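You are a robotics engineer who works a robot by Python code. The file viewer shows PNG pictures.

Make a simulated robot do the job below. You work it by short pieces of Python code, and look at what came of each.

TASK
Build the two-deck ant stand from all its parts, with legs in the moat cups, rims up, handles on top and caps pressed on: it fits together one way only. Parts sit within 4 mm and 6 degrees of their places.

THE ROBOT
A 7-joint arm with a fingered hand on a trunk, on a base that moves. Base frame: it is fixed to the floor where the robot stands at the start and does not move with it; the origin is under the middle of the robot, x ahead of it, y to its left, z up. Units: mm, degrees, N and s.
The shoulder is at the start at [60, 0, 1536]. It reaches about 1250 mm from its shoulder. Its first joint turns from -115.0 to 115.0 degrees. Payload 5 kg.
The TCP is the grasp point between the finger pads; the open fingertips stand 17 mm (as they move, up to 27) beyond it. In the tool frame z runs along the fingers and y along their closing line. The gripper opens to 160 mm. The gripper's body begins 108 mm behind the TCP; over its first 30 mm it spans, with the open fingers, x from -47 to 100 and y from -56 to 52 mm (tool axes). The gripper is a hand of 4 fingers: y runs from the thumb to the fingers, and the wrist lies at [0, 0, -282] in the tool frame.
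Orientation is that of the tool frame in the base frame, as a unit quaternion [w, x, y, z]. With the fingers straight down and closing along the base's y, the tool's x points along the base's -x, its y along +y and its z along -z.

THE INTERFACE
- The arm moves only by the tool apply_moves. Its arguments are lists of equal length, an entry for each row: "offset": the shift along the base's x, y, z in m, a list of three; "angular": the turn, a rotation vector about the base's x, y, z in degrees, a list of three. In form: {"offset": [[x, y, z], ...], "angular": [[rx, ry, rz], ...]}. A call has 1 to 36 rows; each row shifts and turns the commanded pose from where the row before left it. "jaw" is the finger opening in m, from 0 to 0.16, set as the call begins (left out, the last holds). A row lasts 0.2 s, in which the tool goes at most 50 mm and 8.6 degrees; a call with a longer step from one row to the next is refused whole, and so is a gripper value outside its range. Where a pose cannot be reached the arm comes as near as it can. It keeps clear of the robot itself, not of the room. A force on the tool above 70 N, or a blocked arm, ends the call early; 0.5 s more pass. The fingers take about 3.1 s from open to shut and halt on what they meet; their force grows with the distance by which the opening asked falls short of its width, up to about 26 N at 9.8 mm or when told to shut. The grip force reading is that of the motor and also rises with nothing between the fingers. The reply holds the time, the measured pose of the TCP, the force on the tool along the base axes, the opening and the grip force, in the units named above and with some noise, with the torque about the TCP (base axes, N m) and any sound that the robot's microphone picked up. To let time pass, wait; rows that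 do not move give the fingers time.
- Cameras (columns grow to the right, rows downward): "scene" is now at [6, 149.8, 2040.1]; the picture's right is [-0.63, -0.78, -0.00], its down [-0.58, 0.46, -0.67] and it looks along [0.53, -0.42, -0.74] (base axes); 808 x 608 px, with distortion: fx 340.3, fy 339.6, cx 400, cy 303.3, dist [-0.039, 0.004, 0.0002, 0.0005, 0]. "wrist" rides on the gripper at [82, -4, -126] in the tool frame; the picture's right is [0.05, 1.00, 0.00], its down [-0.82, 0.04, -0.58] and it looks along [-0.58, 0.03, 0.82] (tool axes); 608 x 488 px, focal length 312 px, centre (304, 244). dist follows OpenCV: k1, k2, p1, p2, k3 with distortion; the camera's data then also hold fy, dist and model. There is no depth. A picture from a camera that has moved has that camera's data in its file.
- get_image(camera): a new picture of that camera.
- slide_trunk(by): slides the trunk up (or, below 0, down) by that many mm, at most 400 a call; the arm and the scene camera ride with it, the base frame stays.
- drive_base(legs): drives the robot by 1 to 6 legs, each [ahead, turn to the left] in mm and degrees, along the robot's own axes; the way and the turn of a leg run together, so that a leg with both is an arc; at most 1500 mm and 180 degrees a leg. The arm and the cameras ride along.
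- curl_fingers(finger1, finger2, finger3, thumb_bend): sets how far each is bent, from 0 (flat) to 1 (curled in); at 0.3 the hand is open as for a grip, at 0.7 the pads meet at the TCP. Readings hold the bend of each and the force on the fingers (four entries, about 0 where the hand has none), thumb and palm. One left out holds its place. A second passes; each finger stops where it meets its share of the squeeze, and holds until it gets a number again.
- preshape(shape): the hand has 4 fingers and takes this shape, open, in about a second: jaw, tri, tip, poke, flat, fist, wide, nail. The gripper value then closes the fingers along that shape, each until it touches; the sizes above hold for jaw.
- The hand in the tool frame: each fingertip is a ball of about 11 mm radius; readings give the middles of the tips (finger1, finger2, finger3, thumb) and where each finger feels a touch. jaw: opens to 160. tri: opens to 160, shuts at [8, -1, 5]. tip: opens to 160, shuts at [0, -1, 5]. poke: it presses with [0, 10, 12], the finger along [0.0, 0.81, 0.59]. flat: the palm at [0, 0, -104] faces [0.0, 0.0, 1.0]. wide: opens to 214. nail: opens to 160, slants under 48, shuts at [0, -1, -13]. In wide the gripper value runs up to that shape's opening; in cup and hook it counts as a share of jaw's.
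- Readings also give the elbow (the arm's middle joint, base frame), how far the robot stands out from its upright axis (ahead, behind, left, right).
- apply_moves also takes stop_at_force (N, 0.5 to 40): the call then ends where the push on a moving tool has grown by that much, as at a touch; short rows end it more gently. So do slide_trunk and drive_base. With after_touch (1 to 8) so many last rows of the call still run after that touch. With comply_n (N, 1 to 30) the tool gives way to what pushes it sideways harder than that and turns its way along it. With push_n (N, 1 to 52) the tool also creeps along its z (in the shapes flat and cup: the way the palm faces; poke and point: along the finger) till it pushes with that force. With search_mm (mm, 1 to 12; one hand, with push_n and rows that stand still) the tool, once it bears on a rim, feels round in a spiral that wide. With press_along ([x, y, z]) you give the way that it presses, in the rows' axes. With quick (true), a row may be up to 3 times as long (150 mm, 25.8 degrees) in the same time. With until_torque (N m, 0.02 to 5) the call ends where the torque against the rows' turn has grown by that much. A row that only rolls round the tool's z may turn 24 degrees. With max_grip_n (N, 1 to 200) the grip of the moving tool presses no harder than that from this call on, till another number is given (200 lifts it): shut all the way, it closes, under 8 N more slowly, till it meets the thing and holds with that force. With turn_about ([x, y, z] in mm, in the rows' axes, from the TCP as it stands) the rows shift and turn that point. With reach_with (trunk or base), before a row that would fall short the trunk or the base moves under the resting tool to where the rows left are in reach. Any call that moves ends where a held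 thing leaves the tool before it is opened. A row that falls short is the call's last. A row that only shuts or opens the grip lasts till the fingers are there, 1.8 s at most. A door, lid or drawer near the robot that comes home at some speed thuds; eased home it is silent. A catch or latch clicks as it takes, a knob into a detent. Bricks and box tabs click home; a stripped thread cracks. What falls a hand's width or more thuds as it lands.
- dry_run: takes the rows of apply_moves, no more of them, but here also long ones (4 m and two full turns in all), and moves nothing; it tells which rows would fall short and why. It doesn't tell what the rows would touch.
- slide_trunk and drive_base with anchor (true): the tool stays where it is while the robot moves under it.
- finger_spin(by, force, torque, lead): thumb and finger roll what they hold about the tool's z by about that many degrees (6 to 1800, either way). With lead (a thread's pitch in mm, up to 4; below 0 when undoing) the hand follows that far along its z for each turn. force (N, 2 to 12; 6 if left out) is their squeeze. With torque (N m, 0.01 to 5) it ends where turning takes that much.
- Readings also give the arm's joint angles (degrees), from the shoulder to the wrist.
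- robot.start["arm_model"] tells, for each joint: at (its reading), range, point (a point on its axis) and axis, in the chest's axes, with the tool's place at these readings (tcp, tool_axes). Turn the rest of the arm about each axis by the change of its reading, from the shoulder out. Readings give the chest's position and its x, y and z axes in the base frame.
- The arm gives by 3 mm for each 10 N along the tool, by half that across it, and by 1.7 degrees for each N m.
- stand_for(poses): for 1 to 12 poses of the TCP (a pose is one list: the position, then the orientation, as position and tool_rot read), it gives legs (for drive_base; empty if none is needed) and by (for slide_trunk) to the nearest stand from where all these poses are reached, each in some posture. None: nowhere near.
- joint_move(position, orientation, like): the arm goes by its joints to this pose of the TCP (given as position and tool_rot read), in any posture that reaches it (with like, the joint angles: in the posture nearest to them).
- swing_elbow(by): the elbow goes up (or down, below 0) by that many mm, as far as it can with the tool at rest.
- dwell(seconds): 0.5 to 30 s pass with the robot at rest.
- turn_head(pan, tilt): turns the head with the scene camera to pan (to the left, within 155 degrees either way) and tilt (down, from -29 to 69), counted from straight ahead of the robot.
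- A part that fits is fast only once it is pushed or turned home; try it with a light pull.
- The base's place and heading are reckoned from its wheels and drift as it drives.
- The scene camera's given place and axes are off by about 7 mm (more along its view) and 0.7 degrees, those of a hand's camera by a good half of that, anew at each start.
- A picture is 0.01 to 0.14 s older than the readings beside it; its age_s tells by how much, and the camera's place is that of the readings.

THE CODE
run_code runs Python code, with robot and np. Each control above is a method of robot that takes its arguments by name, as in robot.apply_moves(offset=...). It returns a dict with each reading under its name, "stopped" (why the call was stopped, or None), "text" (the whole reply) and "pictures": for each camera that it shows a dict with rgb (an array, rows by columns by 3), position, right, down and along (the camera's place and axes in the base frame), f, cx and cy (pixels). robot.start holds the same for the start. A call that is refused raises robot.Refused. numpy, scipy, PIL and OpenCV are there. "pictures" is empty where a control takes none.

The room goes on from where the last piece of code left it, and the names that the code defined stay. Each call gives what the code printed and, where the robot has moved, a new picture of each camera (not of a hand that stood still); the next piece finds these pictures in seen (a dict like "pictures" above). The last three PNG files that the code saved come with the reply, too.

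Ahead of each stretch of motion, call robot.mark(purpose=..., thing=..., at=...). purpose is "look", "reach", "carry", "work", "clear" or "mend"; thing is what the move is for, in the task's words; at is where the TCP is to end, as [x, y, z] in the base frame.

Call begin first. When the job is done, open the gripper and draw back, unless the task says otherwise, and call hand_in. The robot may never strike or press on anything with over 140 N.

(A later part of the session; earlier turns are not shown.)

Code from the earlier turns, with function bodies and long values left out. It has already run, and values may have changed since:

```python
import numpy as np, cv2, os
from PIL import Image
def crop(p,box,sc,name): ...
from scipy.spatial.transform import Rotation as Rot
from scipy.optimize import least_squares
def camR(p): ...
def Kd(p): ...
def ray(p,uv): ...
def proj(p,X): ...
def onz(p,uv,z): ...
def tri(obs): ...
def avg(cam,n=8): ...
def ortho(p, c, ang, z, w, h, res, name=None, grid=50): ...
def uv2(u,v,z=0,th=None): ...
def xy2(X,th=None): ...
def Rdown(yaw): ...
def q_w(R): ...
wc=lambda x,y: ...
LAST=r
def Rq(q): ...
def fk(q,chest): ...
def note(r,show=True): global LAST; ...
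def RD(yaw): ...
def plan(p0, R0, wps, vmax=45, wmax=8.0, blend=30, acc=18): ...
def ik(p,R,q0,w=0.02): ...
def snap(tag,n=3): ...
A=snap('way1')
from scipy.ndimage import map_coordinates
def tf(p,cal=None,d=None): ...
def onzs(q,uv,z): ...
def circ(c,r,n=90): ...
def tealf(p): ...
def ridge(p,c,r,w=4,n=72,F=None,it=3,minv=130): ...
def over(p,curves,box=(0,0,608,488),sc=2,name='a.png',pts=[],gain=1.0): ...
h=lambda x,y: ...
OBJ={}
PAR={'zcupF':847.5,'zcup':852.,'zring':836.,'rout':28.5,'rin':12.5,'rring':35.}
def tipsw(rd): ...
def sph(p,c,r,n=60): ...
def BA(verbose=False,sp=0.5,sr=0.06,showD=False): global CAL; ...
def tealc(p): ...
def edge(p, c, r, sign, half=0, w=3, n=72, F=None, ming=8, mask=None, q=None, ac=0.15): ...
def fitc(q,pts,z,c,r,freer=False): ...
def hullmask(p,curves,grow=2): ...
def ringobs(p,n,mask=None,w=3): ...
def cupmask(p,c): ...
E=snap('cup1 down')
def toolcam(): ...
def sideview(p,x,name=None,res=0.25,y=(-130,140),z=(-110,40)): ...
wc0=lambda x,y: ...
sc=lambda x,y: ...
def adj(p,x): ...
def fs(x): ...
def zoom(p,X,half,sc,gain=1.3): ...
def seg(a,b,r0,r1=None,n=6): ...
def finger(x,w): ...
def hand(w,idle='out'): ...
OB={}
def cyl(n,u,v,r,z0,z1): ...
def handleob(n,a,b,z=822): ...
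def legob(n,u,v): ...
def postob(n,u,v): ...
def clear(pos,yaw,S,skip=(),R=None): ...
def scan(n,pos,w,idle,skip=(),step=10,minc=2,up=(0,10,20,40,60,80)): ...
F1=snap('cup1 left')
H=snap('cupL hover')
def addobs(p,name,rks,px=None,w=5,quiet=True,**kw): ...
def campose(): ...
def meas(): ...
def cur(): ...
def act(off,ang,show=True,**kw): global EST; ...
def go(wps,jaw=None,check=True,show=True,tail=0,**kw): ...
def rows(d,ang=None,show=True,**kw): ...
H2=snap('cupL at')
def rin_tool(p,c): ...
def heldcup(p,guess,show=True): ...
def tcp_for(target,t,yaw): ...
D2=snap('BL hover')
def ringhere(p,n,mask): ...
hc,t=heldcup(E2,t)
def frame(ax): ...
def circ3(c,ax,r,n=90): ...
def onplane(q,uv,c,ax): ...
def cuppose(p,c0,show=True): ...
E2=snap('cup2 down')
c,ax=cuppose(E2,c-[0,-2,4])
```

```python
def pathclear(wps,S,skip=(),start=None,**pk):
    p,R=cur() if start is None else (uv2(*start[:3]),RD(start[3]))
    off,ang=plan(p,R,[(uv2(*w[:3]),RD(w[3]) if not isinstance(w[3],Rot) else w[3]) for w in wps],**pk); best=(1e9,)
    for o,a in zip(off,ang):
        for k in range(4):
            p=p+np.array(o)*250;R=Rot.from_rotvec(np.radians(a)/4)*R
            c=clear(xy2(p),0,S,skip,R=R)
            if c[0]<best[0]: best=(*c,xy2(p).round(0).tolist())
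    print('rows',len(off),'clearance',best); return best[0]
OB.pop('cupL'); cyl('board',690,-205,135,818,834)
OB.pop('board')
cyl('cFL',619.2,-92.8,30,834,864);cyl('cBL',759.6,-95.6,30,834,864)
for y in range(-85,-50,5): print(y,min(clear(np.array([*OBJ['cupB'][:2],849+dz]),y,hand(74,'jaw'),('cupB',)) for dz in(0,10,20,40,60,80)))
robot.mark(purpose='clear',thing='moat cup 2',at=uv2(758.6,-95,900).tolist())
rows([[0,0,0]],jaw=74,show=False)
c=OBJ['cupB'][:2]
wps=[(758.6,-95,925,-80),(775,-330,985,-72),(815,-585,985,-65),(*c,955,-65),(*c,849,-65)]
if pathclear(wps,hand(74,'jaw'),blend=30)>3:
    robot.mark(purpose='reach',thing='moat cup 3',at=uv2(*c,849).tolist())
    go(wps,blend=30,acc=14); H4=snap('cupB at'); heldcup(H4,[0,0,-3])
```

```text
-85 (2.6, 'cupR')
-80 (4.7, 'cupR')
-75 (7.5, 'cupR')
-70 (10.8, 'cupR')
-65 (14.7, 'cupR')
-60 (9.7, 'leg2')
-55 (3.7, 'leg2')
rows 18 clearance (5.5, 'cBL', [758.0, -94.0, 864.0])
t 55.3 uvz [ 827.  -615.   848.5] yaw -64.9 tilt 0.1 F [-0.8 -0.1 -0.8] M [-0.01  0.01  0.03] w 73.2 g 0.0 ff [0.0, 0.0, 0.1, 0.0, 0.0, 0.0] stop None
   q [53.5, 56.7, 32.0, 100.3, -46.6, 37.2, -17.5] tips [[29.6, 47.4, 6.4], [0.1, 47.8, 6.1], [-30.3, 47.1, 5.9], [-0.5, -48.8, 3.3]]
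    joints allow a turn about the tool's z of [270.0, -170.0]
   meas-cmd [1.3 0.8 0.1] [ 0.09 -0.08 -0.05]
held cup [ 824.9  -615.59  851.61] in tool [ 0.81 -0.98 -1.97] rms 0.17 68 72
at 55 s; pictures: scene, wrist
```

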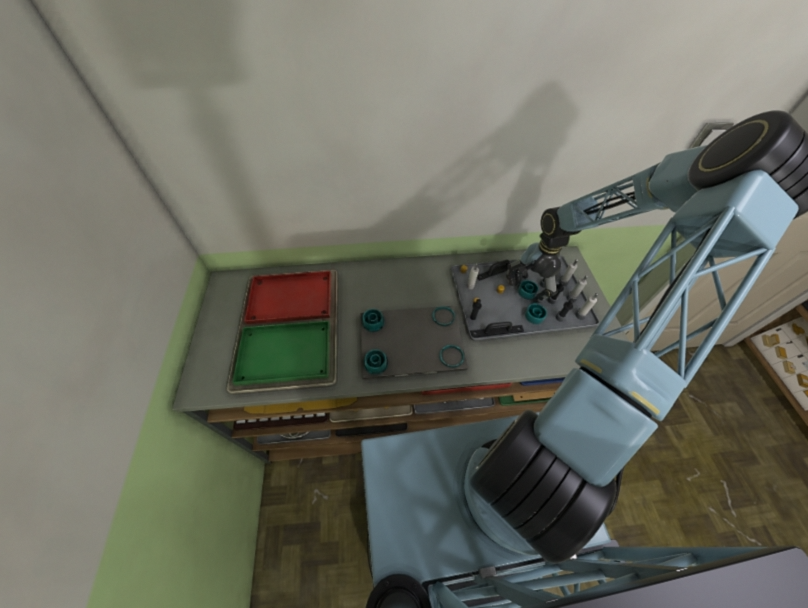

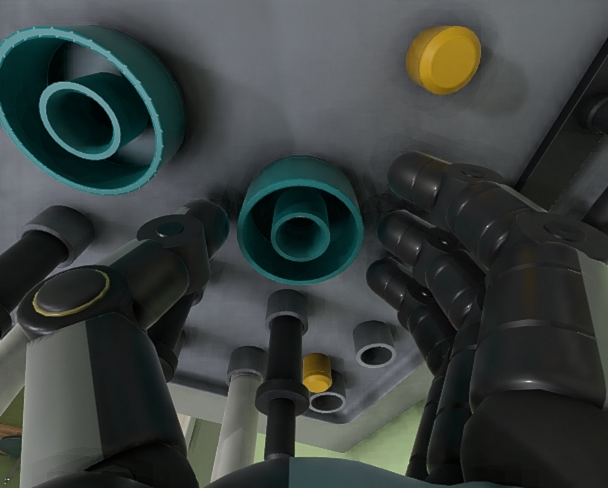

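```python
rows([[0,0,-1],[0,0,0],[0,0,0],[0,0,0],[0,0,0],[0,0,0],[0,0,0]],jaw=0,max_grip_n=12); H5=snap('cupB held'); hc,t=heldcup(H5,[0,0,-3]); cuppose(H5,hc)
```

```text
t 57.1 uvz [ 826.1 -616.3  847.5] yaw -64.9 tilt 0.3 F [-0.2 -0.1 -0.1] M [ 0.01 -0.01  0.02] w 46.6 g 0.1 ff [0.7, 0.1, 0.1, 0.0, 0.7, 0.0] stop None
   q [53.4, 56.7, 31.9, 100.4, -46.7, 37.0, -17.4] tips [[30.6, 25.6, 7.9], [-0.4, 39.5, 6.4], [-30.5, 25.1, 5.6], [-0.5, -40.8, 3.9]]
    mean force [-0.03, -0.03, 0.06]
    touch [[23.9, 19.1, 7.1], None, None, [-0.4, -29.4, 4.0]]
    joints allow a turn about the tool's z of [270.0, -170.0]
   meas-cmd [ 0.1 -0.5  0.2] [ 0.07 -0.09  0.01]
held cup [ 826.56 -615.39  852.38] in tool [ 0.56  0.84 -3.35] rms 0.2 61 66
cup top [ 826.96 -616.26  850.81] tilt u,v deg [-0.66  1.42] bottom [ 827.31 -617.    820.82] rms 0.34
at 57 s; pictures: scene, wrist
```

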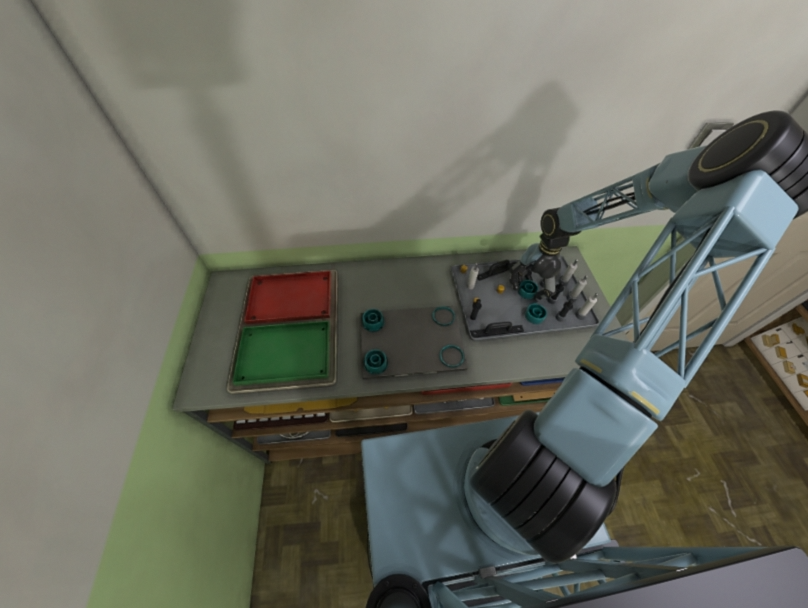

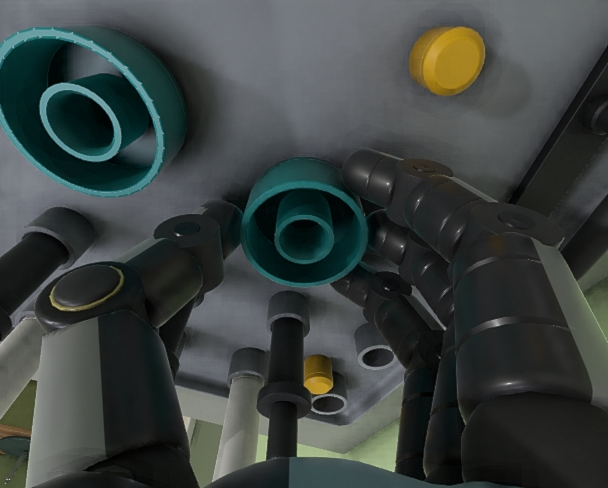

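```python
rows([[0,0,0]]*4); H5=snap('cupB held'); hc,t=heldcup(H5,[0,0,-3]); cuppose(H5,hc)
```

```text
t 58.2 uvz [ 826.  -616.5  847.4] yaw -64.9 tilt 0.3 F [-0.2 -0.1  0.9] M [-0.02 -0.01  0.03] w 43.4 g 11.9 ff [4.1, 3.6, 2.8, 0.1, 11.0, 0.0] stop None
   q [53.4, 56.7, 31.9, 100.4, -46.7, 37.0, -17.4] tips [[29.8, 22.9, 5.6], [0.6, 39.3, 6.6], [-30.2, 22.0, 6.4], [-0.2, -38.9, 4.5]]
    mean force [-0.16, 0.24, 0.2]
    touch [[23.4, 17.4, 5.4], [0.2, 29.2, 5.9], [-22.9, 17.2, 5.3], [-0.2, -28.9, 3.5]]
    joints allow a turn about the tool's z of [270.0, -170.0]
   meas-cmd [-0.  -0.3  0. ] [ 0.04 -0.05  0.01]
held cup [ 826.2  -615.17  853.18] in tool [ 0.9   0.7  -4.24] rms 0.25 59 68
cup top [ 826.75 -616.33  851.11] tilt u,v deg [-0.56  1.95] bottom [ 827.04 -617.35  821.13] rms 0.4
at 58 s; pictures: scene, wrist
```

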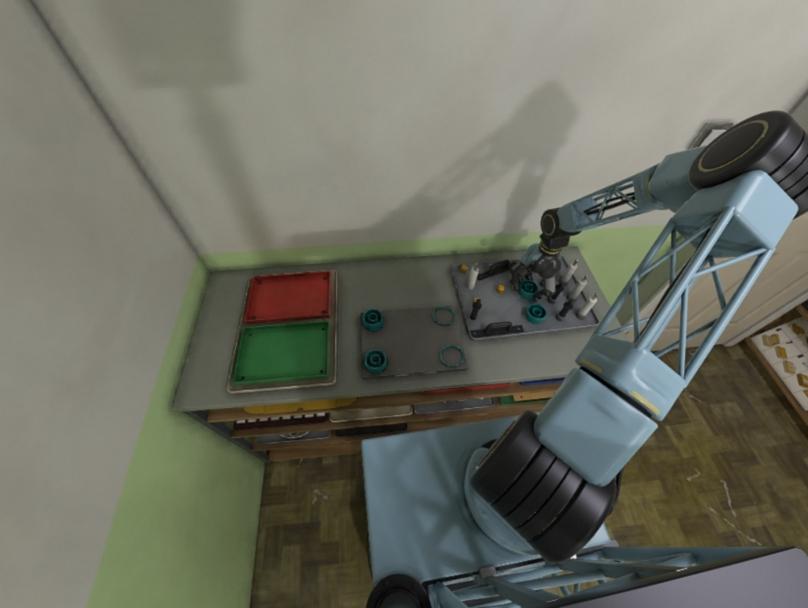

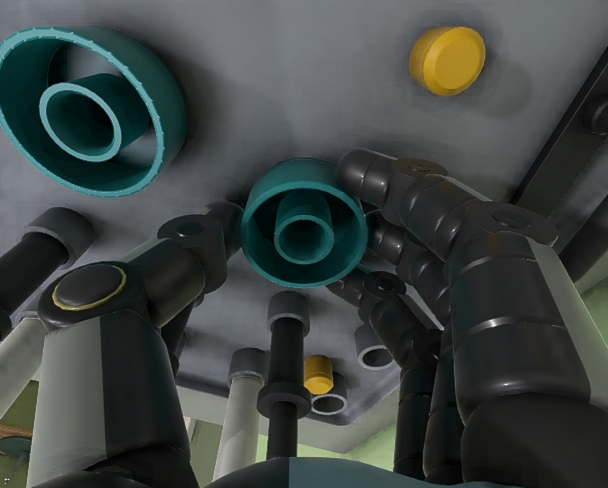

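```python
OB.pop('cupB')
def cupS(t): return np.array([(t[0]+22*np.cos(a),t[1]+22*np.sin(a),t[2]+z,8.5) for a in np.arange(12)*np.pi/6 for z in(8,22)])
t=np.array([0.4,0.5,-3.6]); T=tcp_for([*OBJ['BR'][:2],890],t,-80)
wps=[(826,-616.3,930,-65),(790,-500,985,-70),(760,-335,985,-78),(T[0],T[1],950,-80),(*T,-80)]
if pathclear(wps,np.vstack([hand(60,'jaw'),cupS(t)]),blend=30)>3:
    robot.mark(purpose='carry',thing='moat cup 3',at=uv2(T[0],T[1],860).tolist())
    go(wps,blend=30,acc=14); D3=snap('BR hover'); hc,t=heldcup(D3,t); c,ax=cuppose(D3,hc)
    rc=ringhere(D3,'BR',cupmask(D3,hc)); print('corr',rc-hc[:2], 'tcp',xy2(meas()[0]))
    over(D3,[circ(hc,28.5),circ(hc-[0,0,30],30),circ([*rc,PAR['zring']],31.4)],box=(200,90,420,310),sc=4,gain=1.3);
```

```text
rows 13 clearance (15.9, 'leg2', [826.0, -616.0, 852.0])
t 61.5 uvz [ 753.6 -315.6  885.9] yaw -79.8 tilt 0.2 F [ 0.1 -0.2  0.1] M [ 0.03  0.02 -0.01] w 43.5 g 12.4 ff [4.2, 3.9, 3.1, 0.0, 10.7, 0.0] stop None
   q [25.7, 42.4, 25.5, 124.1, -46.3, 23.5, 29.1] tips [[29.8, 22.9, 5.6], [0.6, 39.3, 6.6], [-30.2, 22.0, 6.4], [-0.2, -38.9, 4.5]]
    touch [[24.1, 18.1, 6.7], [0.2, 29.3, 6.1], [-23.7, 16.3, 5.6], [0.0, -28.3, 4.3]]
    joints allow a turn about the tool's z of [250.0, -220.0]
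   meas-cmd [-0.3  0.9  0.3] [0.15 0.15 0.25]
held cup [ 755.65 -314.7   891.66] in tool [ 0.64  1.07 -4.16] rms 0.23 61 72
cup top [ 755.78 -315.32  890.63] tilt u,v deg [0.55 1.25] bottom [ 755.49 -315.97  860.63] rms 0.16
ring BR [ 755.7  -315.03] map [ 754.9 -316. ] 37 0.58
corr [ 0.06 -0.34] tcp [ 754.14 -315.53  886.7 ]
at 62 s; pictures: scene, wrist, a.png
```

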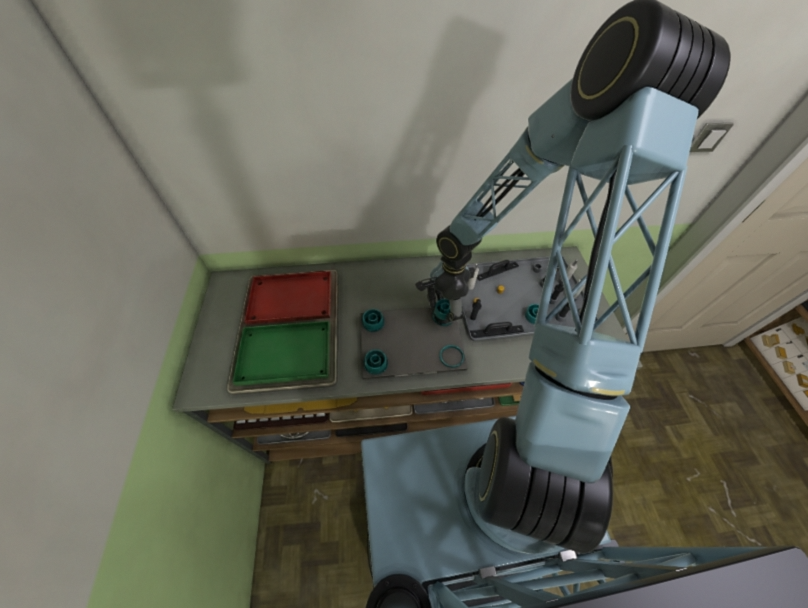

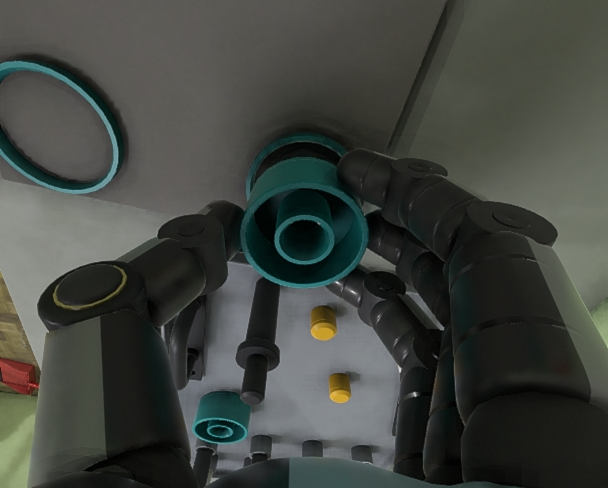

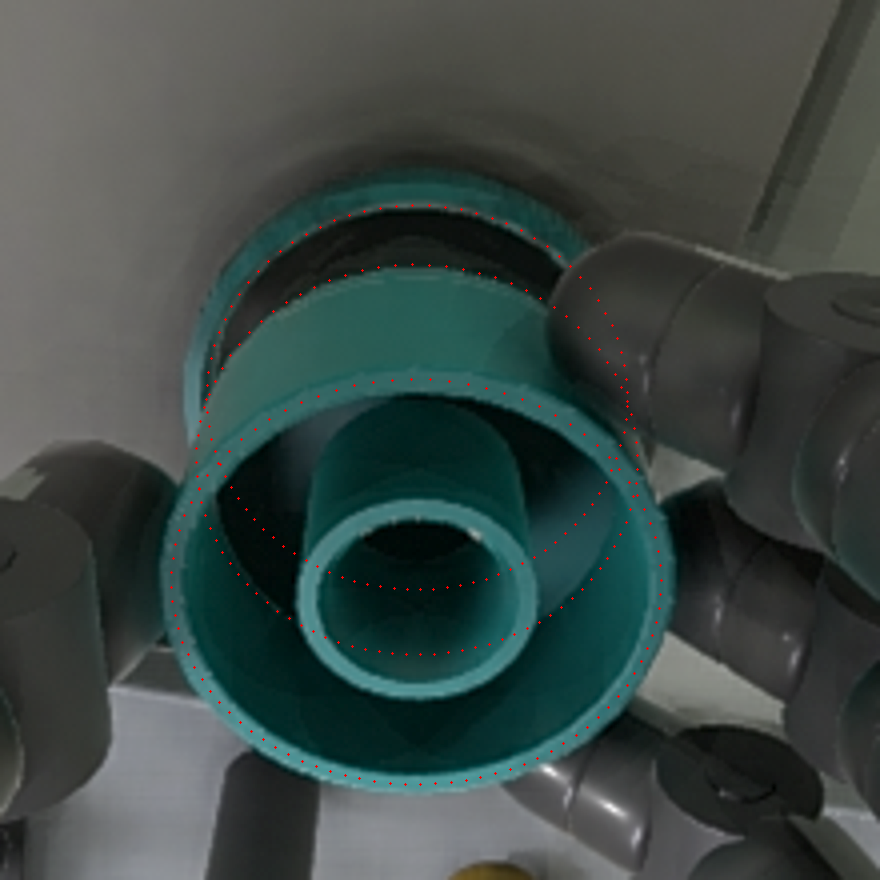

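```python
r=rows([[-0.1,-0.1,-9],[0,0,-7]]+[[0,0,-3]]*2+[[0,0,-2]]*4,stop_at_force=3)
E3=snap('cup3 down'); c,ax=cuppose(E3,[755.5,-315.5,864])
```

```text
t 63.7 uvz [ 755.2 -316.   861.3] yaw -79.8 tilt 0.3 F [-0.1  0.4  0.8] M [ 0.01 -0.03  0.01] w 43.5 g 12.3 ff [5.9, 3.8, 3.1, 0.0, 11.1, 0.1] stop stopped in row 7: the force on the tool changed by as much as was asked; the commanded pose now lies on the row's line, as far along as the tool got
   q [23.4, 44.7, 22.6, 123.6, -48.5, 20.8, 31.2] tips [[29.8, 22.9, 5.6], [0.6, 39.3, 6.6], [-30.2, 22.0, 6.4], [-0.2, -38.9, 4.5]]
    touch [[23.5, 19.4, 8.5], [-0.3, 29.0, 6.5], [-23.6, 16.8, 5.9], [-0.5, -28.7, 4.0]]
    joints allow a turn about the tool's z of [250.0, -220.0]
    stopped in row 7 the force on the tool changed by as much as was asked; the commanded pose now lies on the row's line, as far along as the tool got
cup top [ 755.25 -316.43  865.96] tilt u,v deg [0.41 1.08] bottom [ 755.03 -316.99  835.96] rms 0.19
at 64 s; pictures: scene, wrist
```

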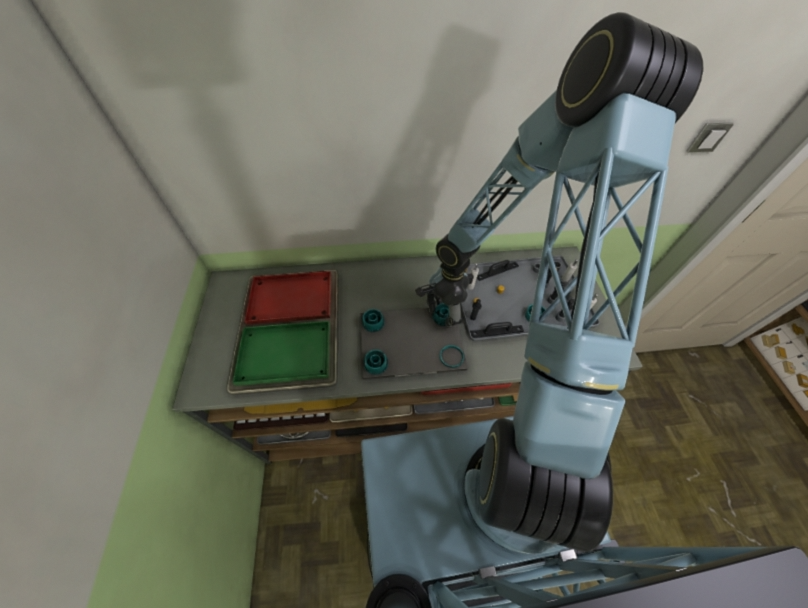

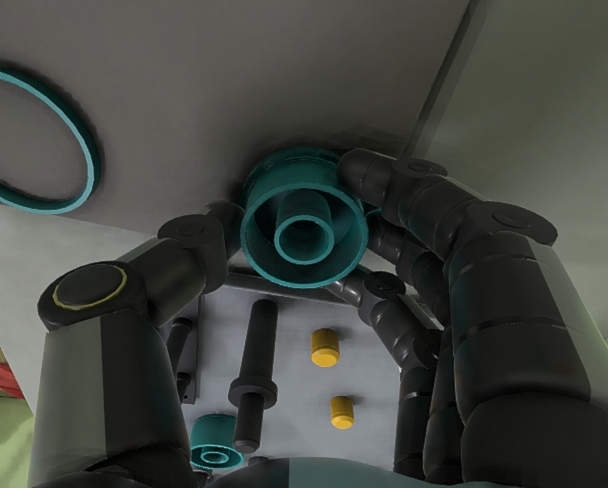

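```python
cyl('cBR',755.1,-316.3,30,834,864)
for y in range(-110,-50,5): print(y,min(clear(np.array([*OBJ['cupR'][:2],849+dz]),y,hand(74,'jaw'),('cupR',)) for dz in(0,10,20,40,60,80)),end='; ')
print()
robot.mark(purpose='clear',thing='moat cup 3',at=uv2(755,-316,900).tolist())
rows([[0,0,0]],jaw=74,show=False)
E3b=snap('cup3 free'); cuppose(E3b,[755.5,-315.5,864])
c=OBJ['cupR'][:2]
wps=[(755.2,-316,985,-80),(735,-560,985,-80),(*c,940,-80),(*c,849,-80)]
if pathclear(wps,hand(74,'jaw'),blend=30)>3:
    robot.mark(purpose='reach',thing='moat cup 4',at=uv2(*c,849).tolist())
    go(wps,blend=30,acc=14); H6=snap('cupR at'); heldcup(H6,[0,0,-3])
```

```text
-110 (1.1, 'leg2'); -105 (6.3, 'leg2'); -100 (8.2, 'tray'); -95 (7.7, 'tray'); -90 (7.8, 'tray'); -85 (7.9, 'tray'); -80 (8.4, 'tray'); -75 (9.3, 'tray'); -70 (10.2, 'tray'); -65 (11.8, 'tray'); -60 (13.5, 'tray'); -55 (15.6, 'tray'); 
cup top [ 754.5  -316.28  864.69] tilt u,v deg [0.12 0.44] bottom [ 754.44 -316.51  834.69] rms 0.11
rows 14 clearance (6.1, 'cBR', [755.0, -316.0, 866.0])
t 68.7 uvz [ 728.1 -607.2  848.3] yaw -80.0 tilt 0.3 F [ 0.9 -0.4  0.2] M [ 0.01  0.01 -0.01] w 74.0 g 0.2 ff [0.1, 0.0, 0.0, 0.1, 0.5, 0.1] stop None
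   q [53.8, 49.5, 24.5, 114.4, -46.5, 25.9, -2.2] tips [[30.2, 47.0, 6.4], [0.4, 48.2, 6.1], [-30.4, 48.3, 6.1], [0.5, -50.1, 4.1]]
    touch [None, None, None, [8.1, -58.9, 12.8]]
    joints allow a turn about the tool's z of [270.0, -190.0]
   meas-cmd [-0.1  0.4 -0.4] [-0.11 -0.18 -0.01]
held cup [ 729.15 -607.16  851.79] in tool [ 0.38  0.78 -2.85] rms 0.15 71 72
at 69 s; pictures: scene, wrist
```

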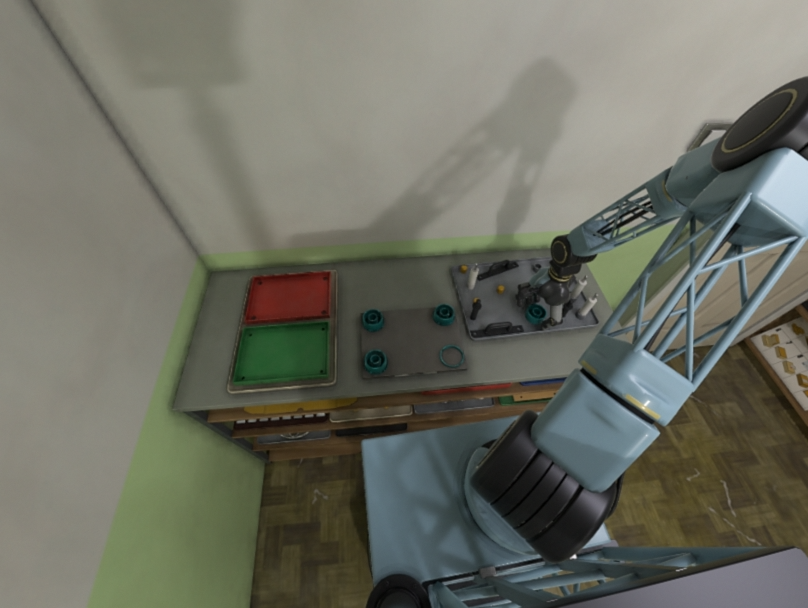

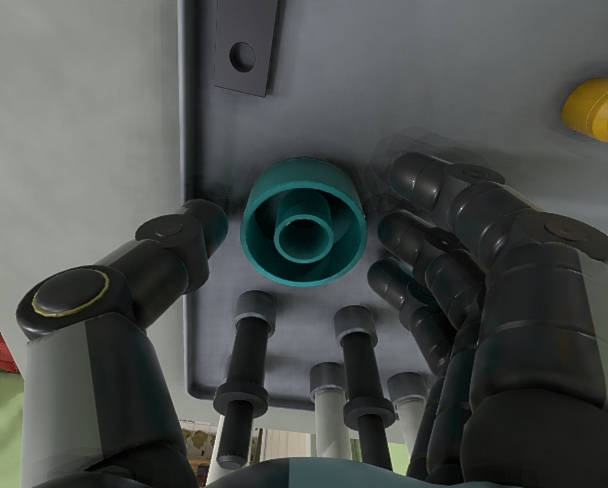

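```python
OB['tray']=[]
for k in np.linspace(0,1,70):
    for u,v in[(672+k*303,-385-k*6),(672-k*9,-385-k*415),(975-k*8,-391-k*415),(663+k*304,-800-k*6)]: cyl('tray',u,v,4,818,837)
rows([[0,0,0]]*10,jaw=0,max_grip_n=12); H7=snap('cupR held'); hc,t=heldcup(H7,[0,0,-3])
assert LAST['finger forces'][4]>6
OB.pop('cupR')
T=tcp_for([*OBJ['FR'][:2],888],t,-80)
wps=[(728.2,-607.5,915,-80),(630,-480,935,-80),(T[0],T[1]-10,930,-80),(T[0],T[1],910,-80),(*T,-80)]
if pathclear(wps,np.vstack([hand(60,'jaw'),cupS(t)]),skip=('tray',),blend=25)>3:
    robot.mark(purpose='carry',thing='moat cup 4',at=uv2(T[0],T[1],860).tolist())
    go(wps,blend=25,acc=14); D4=snap('FR hover'); hc,t=heldcup(D4,t); c,ax=cuppose(D4,hc)
    rc=ringhere(D4,'FR',cupmask(D4,hc)); print('corr',rc-hc[:2], 'tcp',xy2(meas()[0]))
    over(D4,[circ(hc,28.5),circ(hc-[0,0,30],30),circ([*rc,PAR['zring']],31.4)],box=(200,90,420,310),sc=4,gain=1.3);
```

```text
t 71.6 uvz [ 728.6 -607.2  848.1] yaw -80.0 tilt 0.3 F [ 1.1 -0.5  0.3] M [-0.02 -0.01 -0.01] w 44.2 g 11.9 ff [3.6, 3.6, 3.8, 0.1, 10.8, 0.0] stop None
   q [53.8, 49.5, 24.5, 114.4, -46.5, 25.8, -2.1] tips [[30.1, 23.2, 5.2], [-0.5, 38.4, 6.7], [-30.7, 22.3, 6.1], [-0.3, -40.2, 5.1]]
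    mean force [0.1, -0.04, 0.26]
    touch [[22.6, 17.8, 5.9], [-1.9, 28.8, 6.5], [-23.5, 17.1, 5.7], [1.6, -29.7, 4.1]]
    joints allow a turn about the tool's z of [270.0, -190.0]
   meas-cmd [ 0.4  0.2 -0.5] [-0.12 -0.14 -0.02]
held cup [ 729.44 -607.04  852.68] in tool [ 0.52  0.6  -4.09] rms 0.2 61 72
rows 12 clearance (30.2, 'h1', [729.0, -608.0, 853.0])
t 74.5 uvz [ 614.9 -312.5  883.1] yaw -80.1 tilt 0.3 F [ 1.5 -0.2 -0.7] M [-0.   -0.02  0.01] w 44.1 g 11.6 ff [4.0, 3.6, 3.5, 0.0, 10.3, 0.1] stop None
   q [12.8, 34.9, 9.2, 142.8, -61.7, 5.8, 48.2] tips [[30.1, 23.2, 5.2], [-0.5, 38.4, 6.7], [-30.7, 22.3, 6.1], [-0.3, -40.2, 5.1]]
    touch [[23.1, 18.9, 5.8], [-0.8, 29.0, 5.9], [-23.8, 15.6, 6.0], [1.0, -30.7, 4.5]]
    joints allow a turn about the tool's z of [260.0, -240.0]
   meas-cmd [ 1.1  0.4 -0.6] [ 0.09  0.19 -0.11]
held cup [ 616.65 -313.5   886.73] in tool [-0.06  0.71 -3.27] rms 0.22 67 72
cup top [ 616.75 -313.78  886.25] tilt u,v deg [1.04 0.7 ] bottom [ 616.2  -314.15  856.25] rms 0.17
ring FR [ 616.   -312.93] map [ 614.9 -312.8] 39 0.31
corr [-0.64  0.57] tcp [ 615.42 -313.02  883.28]
at 74 s; pictures: scene, wrist, a.png
```

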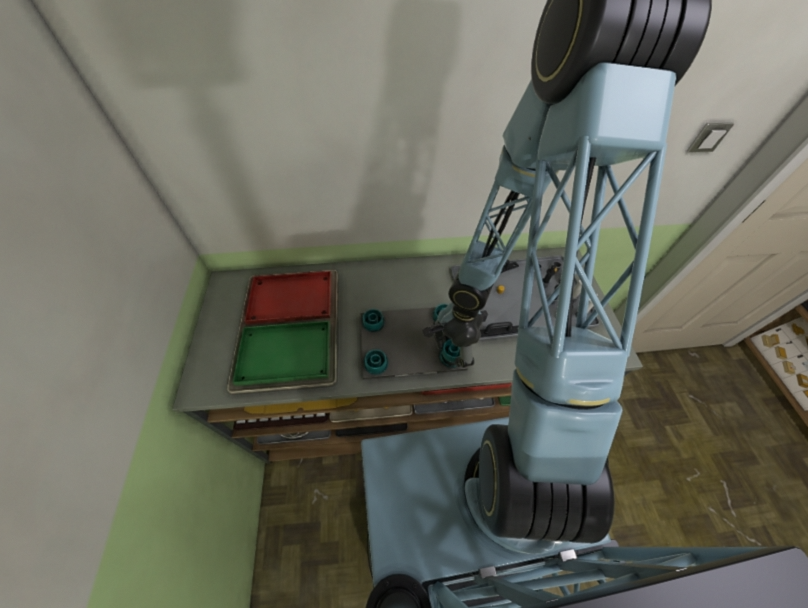

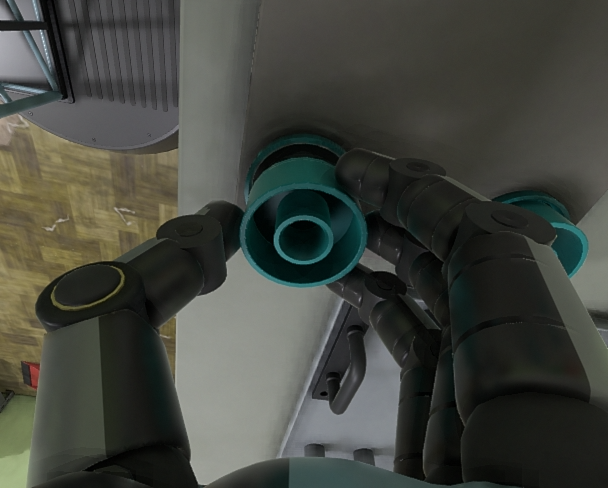

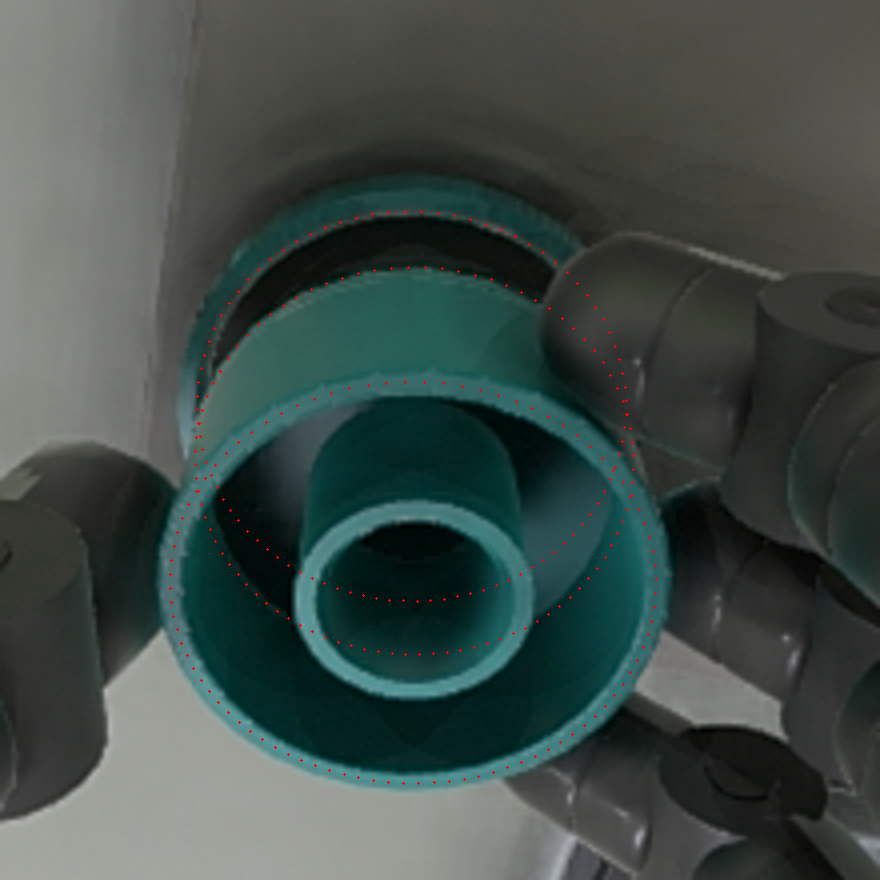

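```python
r=rows([[-0.6,0.7,-8],[0,0,-6]]+[[0,0,-3]]*1+[[0,0,-2]]*4,stop_at_force=3.5)
E4=snap('cup4 down'); c,ax=cuppose(E4,[615.5,-313,864])
over(E3b,[],box=(200,280,320,470),sc=5,gain=1.6,name='a.png')
over(H6,[],box=(190,270,440,480),sc=5,gain=1.6,name='b.png')
over(H,[],box=(370,0,480,60),sc=9,gain=1.8,name='c.png');
```

```text
t 76.2 uvz [ 614.4 -312.   866.3] yaw -79.9 tilt 0.1 F [ 0.5  0.1 -1.1] M [-0.02  0.02  0.01] w 44.0 g 12.5 ff [4.9, 4.2, 3.8, 0.0, 11.4, 0.0] stop stopped in row 5: the force on the tool changed by as much as was asked; the commanded pose now lies on the row's line, as far along as the tool got
   q [5.3, 37.2, 1.3, 142.6, -62.8, 0.8, 50.4] tips [[30.1, 23.2, 5.2], [-0.4, 38.0, 6.7], [-29.7, 22.5, 5.7], [0.2, -38.9, 3.9]]
    touch [[22.8, 18.1, 5.5], [-1.4, 29.4, 5.4], [-23.5, 16.5, 7.0], [1.4, -29.2, 4.4]]
    joints allow a turn about the tool's z of [340.0, -320.0]
    stopped in row 5 the force on the tool changed by as much as was asked; the commanded pose now lies on the row's line, as far along as the tool got
cup top [ 614.25 -312.31  870.25] tilt u,v deg [1.37 0.45] bottom [ 613.53 -312.54  840.26] rms 0.17
at 76 s; pictures: scene, wrist, a.png, b.png, c.png
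```

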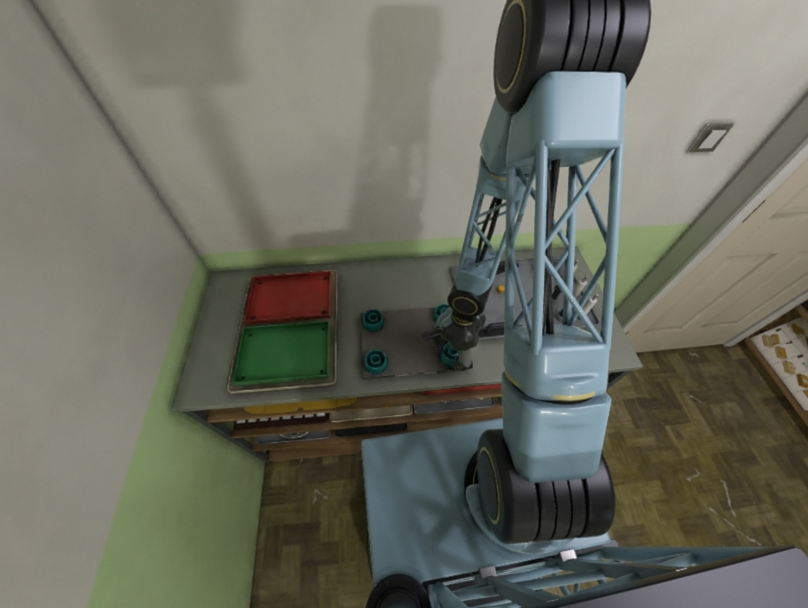

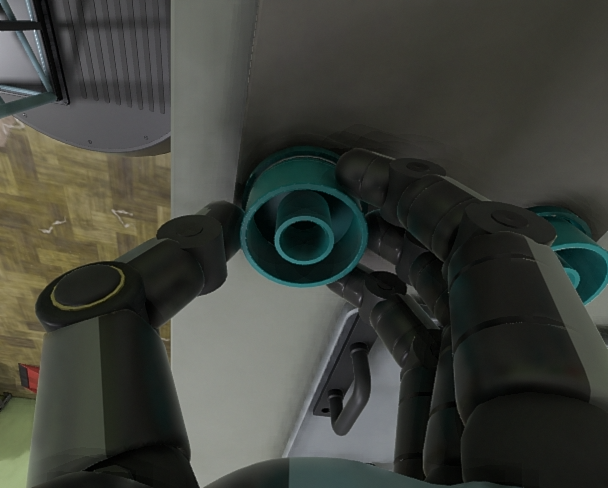

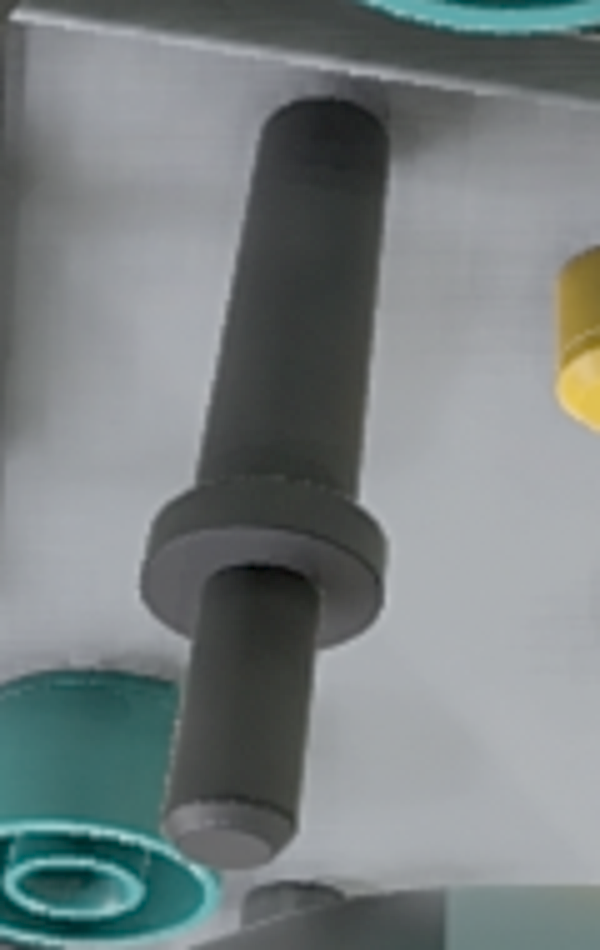

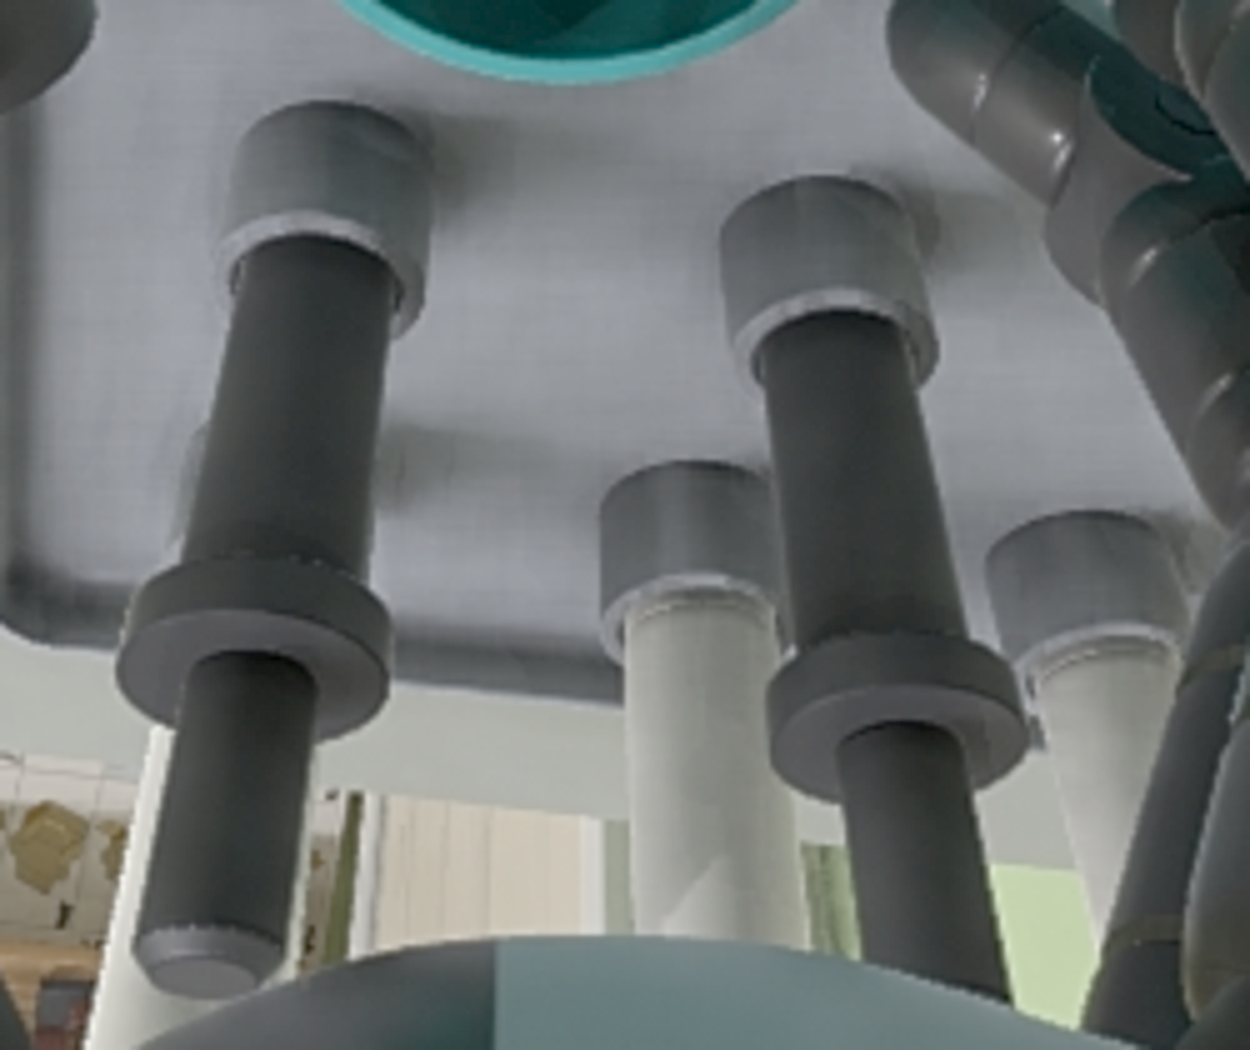

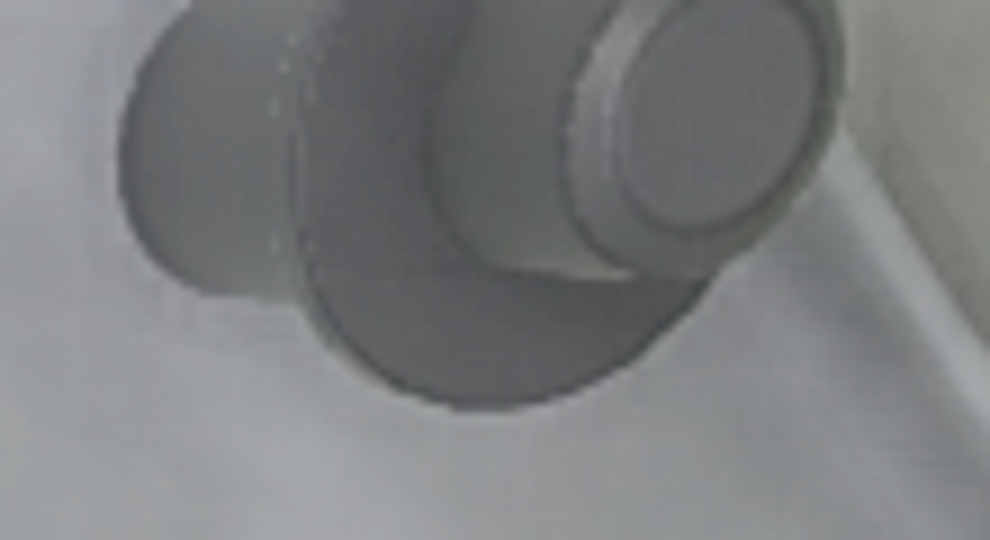

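```python
rc=ringhere(E4,'FR',hullmask(E4,[circ3(c,ax,30.5),circ3(c-30*ax,ax,30.5)],1))
robot.mark(purpose='mend',thing='moat cup 4',at=uv2(615.5,-312.3,860).tolist())
r=rows([[1.3,-0.3,0]]+[[0,0,-1.5]]*6,stop_at_force=3.5)
E4=snap('cup4 down'); c,ax=cuppose(E4,[615.5,-313,865])
```

```text
ring FR [ 614.65 -312.68] map [ 614.9 -312.8] 10 0.08
t 77.9 uvz [ 614.6 -313.1  861.9] yaw -80.1 tilt 0.2 F [0.1 0.2 1.5] M [-0.   -0.02 -0.02] w 44.2 g 12.0 ff [5.3, 3.5, 5.0, 0.1, 11.5, 0.0] stop stopped in row 6: the force on the tool changed by as much as was asked; the commanded pose now lies on the row's line, as far along as the tool got
   q [3.8, 37.9, -0.5, 142.3, -62.6, -0.4, 50.4] tips [[30.1, 22.5, 6.6], [0.0, 38.2, 5.4], [-30.5, 21.6, 5.5], [0.2, -38.9, 3.9]]
    touch [[23.2, 17.7, 5.8], [-0.9, 29.1, 5.9], [-23.7, 17.7, 8.2], [0.8, -29.5, 3.9]]
    joints allow a turn about the tool's z of [340.0, -320.0]
    stopped in row 6 the force on the tool changed by as much as was asked; the commanded pose now lies on the row's line, as far along as the tool got
cup top [ 614.76 -313.2   865.41] tilt u,v deg [0.94 0.05] bottom [ 614.27 -313.23  835.42] rms 0.16
at 78 s; pictures: scene, wrist
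```

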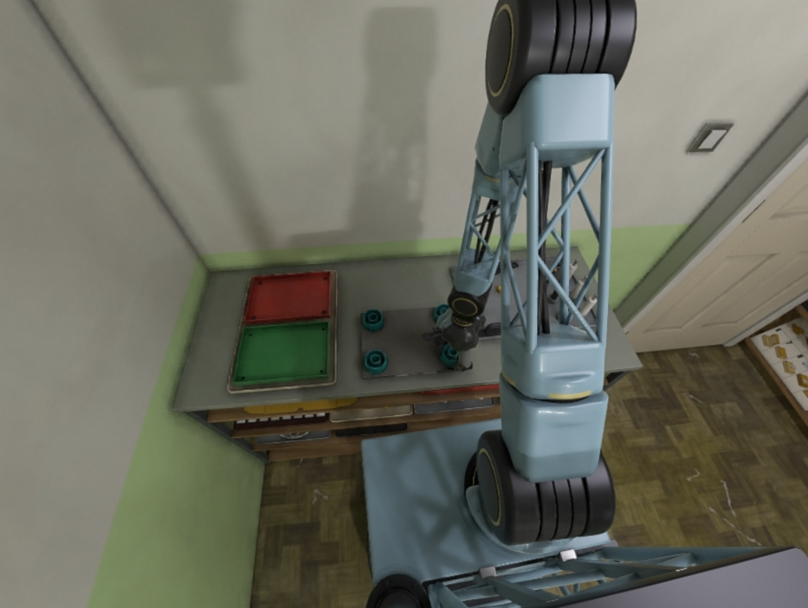

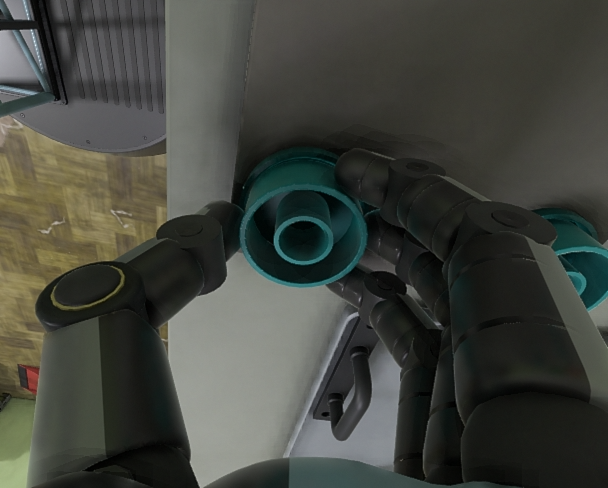

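```python
from scipy.ndimage import gaussian_filter, gaussian_filter1d
def axof(x): a=np.array([x[3],x[4],1.]); return a/np.linalg.norm(a)
def revsamples(q,x,prof,step=2.0,extra=None):
    # prof: (r,h0,h1) along the axis from x[:3]; returns rows (kind,i,angle,share)
    a,b,ax=frame(axof(x)); o=q['position']-x[:3]; ol=np.array([o@a,o@b,o@ax]); d=np.hypot(*ol[:2]); th=np.arctan2(ol[1],ol[0]); S=[]
    for i,(r,h0,h1,*fl) in enumerate(prof):
        fl=fl[0] if fl else 'stb'
        dt=np.arccos(min(r/d,1))
        if 's' in fl:
            for t in np.linspace(0,1,max(int((h1-h0)/step),3))[1:-1]: S+=[(0,i,th+dt,t),(0,i,th-dt,t)]
        n=max(int(2*np.pi*r/step*1.5),16)
        for an in np.arange(n)*2*np.pi/n:
            if 't' in fl: S.append((1,i,an,1))
            if 'b' in fl and np.cos(an-th)>r/d: S.append((1,i,an,0))
    S=np.array(S); L=revlocal(S,prof); vis=np.ones(len(S),bool)
    for t in np.r_[np.arange(0.8,30,0.8),np.arange(30,160,2.)]:
        v=ol-L; P=L+v/np.linalg.norm(v,axis=1)[:,None]*t; rr=np.hypot(P[:,0],P[:,1])
        for r,h0,h1,*_ in prof: vis&=~((rr<r+(-0.15 if t<4 else -0.02))&(P[:,2]>h0+.1)&(P[:,2]<h1-.1))
    return S[vis]
def revlocal(S,prof,da=0,dh=0):
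    pr=np.array([p[:3] for p in prof],float)[S[:,1].astype(int)]
    return np.c_[pr[:,0]*np.cos(S[:,2]+da),pr[:,0]*np.sin(S[:,2]+da),pr[:,1]+S[:,3]*(pr[:,2]-pr[:,1])+dh]
def revworld(S,x,prof,**k):
    return x[:3]+revlocal(S,prof,**k)@np.array(frame(axof(x)))
def findedges(p,uv,nn,w,mask=None,ming=2.5,img=None):
    I=p['rgb'].astype(float) if img is None else img; I=255*(I/255)**0.7
    ts=np.arange(-w,w+.01,0.25); U=uv[:,None,:]+ts[None,:,None]*nn[:,None,:]; tt=np.c_[-nn[:,1],nn[:,0]]
    ok=(U[...,0].min(1)>1)&(U[...,1].min(1)>1)&(U[...,0].max(1)<I.shape[1]-2)&(U[...,1].max(1)<I.shape[0]-2)
    V=np.mean([[map_coordinates(I[...,c],[U[...,1]+k*tt[:,1:2],U[...,0]+k*tt[:,0:1]],order=1,mode='nearest') for c in range(3)] for k in(-.7,0,.7)],0)
    G=np.sqrt((gaussian_filter1d(V,2.2,axis=2,order=1,mode='nearest')**2).mean(0))*4
    i=(G*np.exp(-.5*(ts/(w*.9))**2)).argmax(1); k=np.arange(len(i)); g=G[k,i]
    ww=np.clip(G-0.65*g[:,None],0,None)*(np.abs(ts[None]-ts[i][:,None])<1.1); t=(ww*ts).sum(1)/(ww.sum(1)+1e-9)
    ok&=(g>ming)&(i>0)&(i<len(ts)-1)
    if mask is not None:
        c=np.clip(uv.round().astype(int),0,[I.shape[1]-1,I.shape[0]-1]); ok&=~mask[c[:,1],c[:,0]]
    return uv+t[:,None]*nn,ok,g
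def revedges(p,x,prof,w,mask=None,**k):
    q=tf(p); S=revsamples(q,x,prof); uv=proj(q,revworld(S,x,prof))
    t=np.where(S[:,:1]==0,proj(q,revworld(S,x,prof,dh=.1)),proj(q,revworld(S,x,prof,da=.01)))-uv; t/=np.linalg.norm(t,axis=1)[:,None]; nn=np.c_[-t[:,1],t[:,0]]
    e,ok,g=findedges(p,uv,nn,w,mask,**k); return q,S[ok],e[ok],nn[ok],np.clip(g[ok]/12,.35,1)
def revfit(pics,x0,mk,d0=(),tilt=1e-4,zs=1e-2,ws=(5,3,2,1.5),masks=None,show=True,xys=20,ds=5):
    x=np.r_[x0,np.zeros(5-len(x0))]; xp=x.copy(); d=np.array(d0,float); dp=d.copy()
    for w in ws:
        E=[revedges(p,x,mk(*d),w,None if masks is None else masks[i]) for i,p in enumerate(pics)]
        def f(y):
            pr=mk(*y[5:]); return np.r_[np.concatenate([((proj(q,revworld(S,y[:5],pr))-e)*nn).sum(1)*g for q,S,e,nn,g in E if len(S)]),(y[:2]-xp[:2])/xys,(y[2]-xp[2])/zs,(y[3:5]-xp[3:5])/tilt,(y[5:]-dp)/ds]
        o=least_squares(f,np.r_[x,d],loss='cauchy',f_scale=w/5,x_scale='jac'); x=o.x[:5]; d=o.x[5:]
    if show: print('fit',x[:3].round(1),'tilt',np.degrees(x[3:]).round(1),'dims',d.round(2),'n',[len(e[1]) for e in E],'med',np.median(np.abs(o.fun)).round(2))
    return x,d
def revshow(p,x,prof,pad=15,size=700,name=None,gain=1.6,more=[]):
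    q=tf(p); P=revworld(revsamples(q,x,prof,3),x,prof); uv=proj(q,np.vstack([P]+more)); lo=np.maximum(uv.min(0)-pad,0).astype(int); hi=np.minimum(uv.max(0)+pad,p['rgb'].shape[1::-1]).astype(int)
    im=over(p,[P]+more,box=(*lo,*hi),sc=size/(hi-lo).max(),name=name,gain=gain); return im
def tile(ims,name='a.png'):
    H_=max(i.shape[0] for i in ims); Image.fromarray(np.hstack([np.pad(i,((0,H_-i.shape[0]),(0,6),(0,0))) for i in ims])).save(name)
def mkleg(rb=10,rc=14,rp=7,hc0=60,hc1=66,ht=93): return [(rb,0,hc0,'sb'),(rc,hc0,hc1,'stb'),(rp,hc1,ht-2,'stb'),(rp-2,ht-2,ht,'t')]
x,d=revfit([E3b,D3,F1,H,A,H2],[746.8,-410.5,822],mkleg,(10,14,7,60,66,93),zs=3,ws=(6,4,3,2,1.5))
tile([revshow(p,x,mkleg(*d),size=560) for p in (E3b,F1,H,A)])
```

```text
fit [ 747.1 -410.9  824.2] tilt [-0.  0.] dims [ 9.71 13.8   6.59 62.78 62.87 94.36] n [226, 232, 238, 123, 235, 83] med 0.27
at 78 s; pictures: a.png
```

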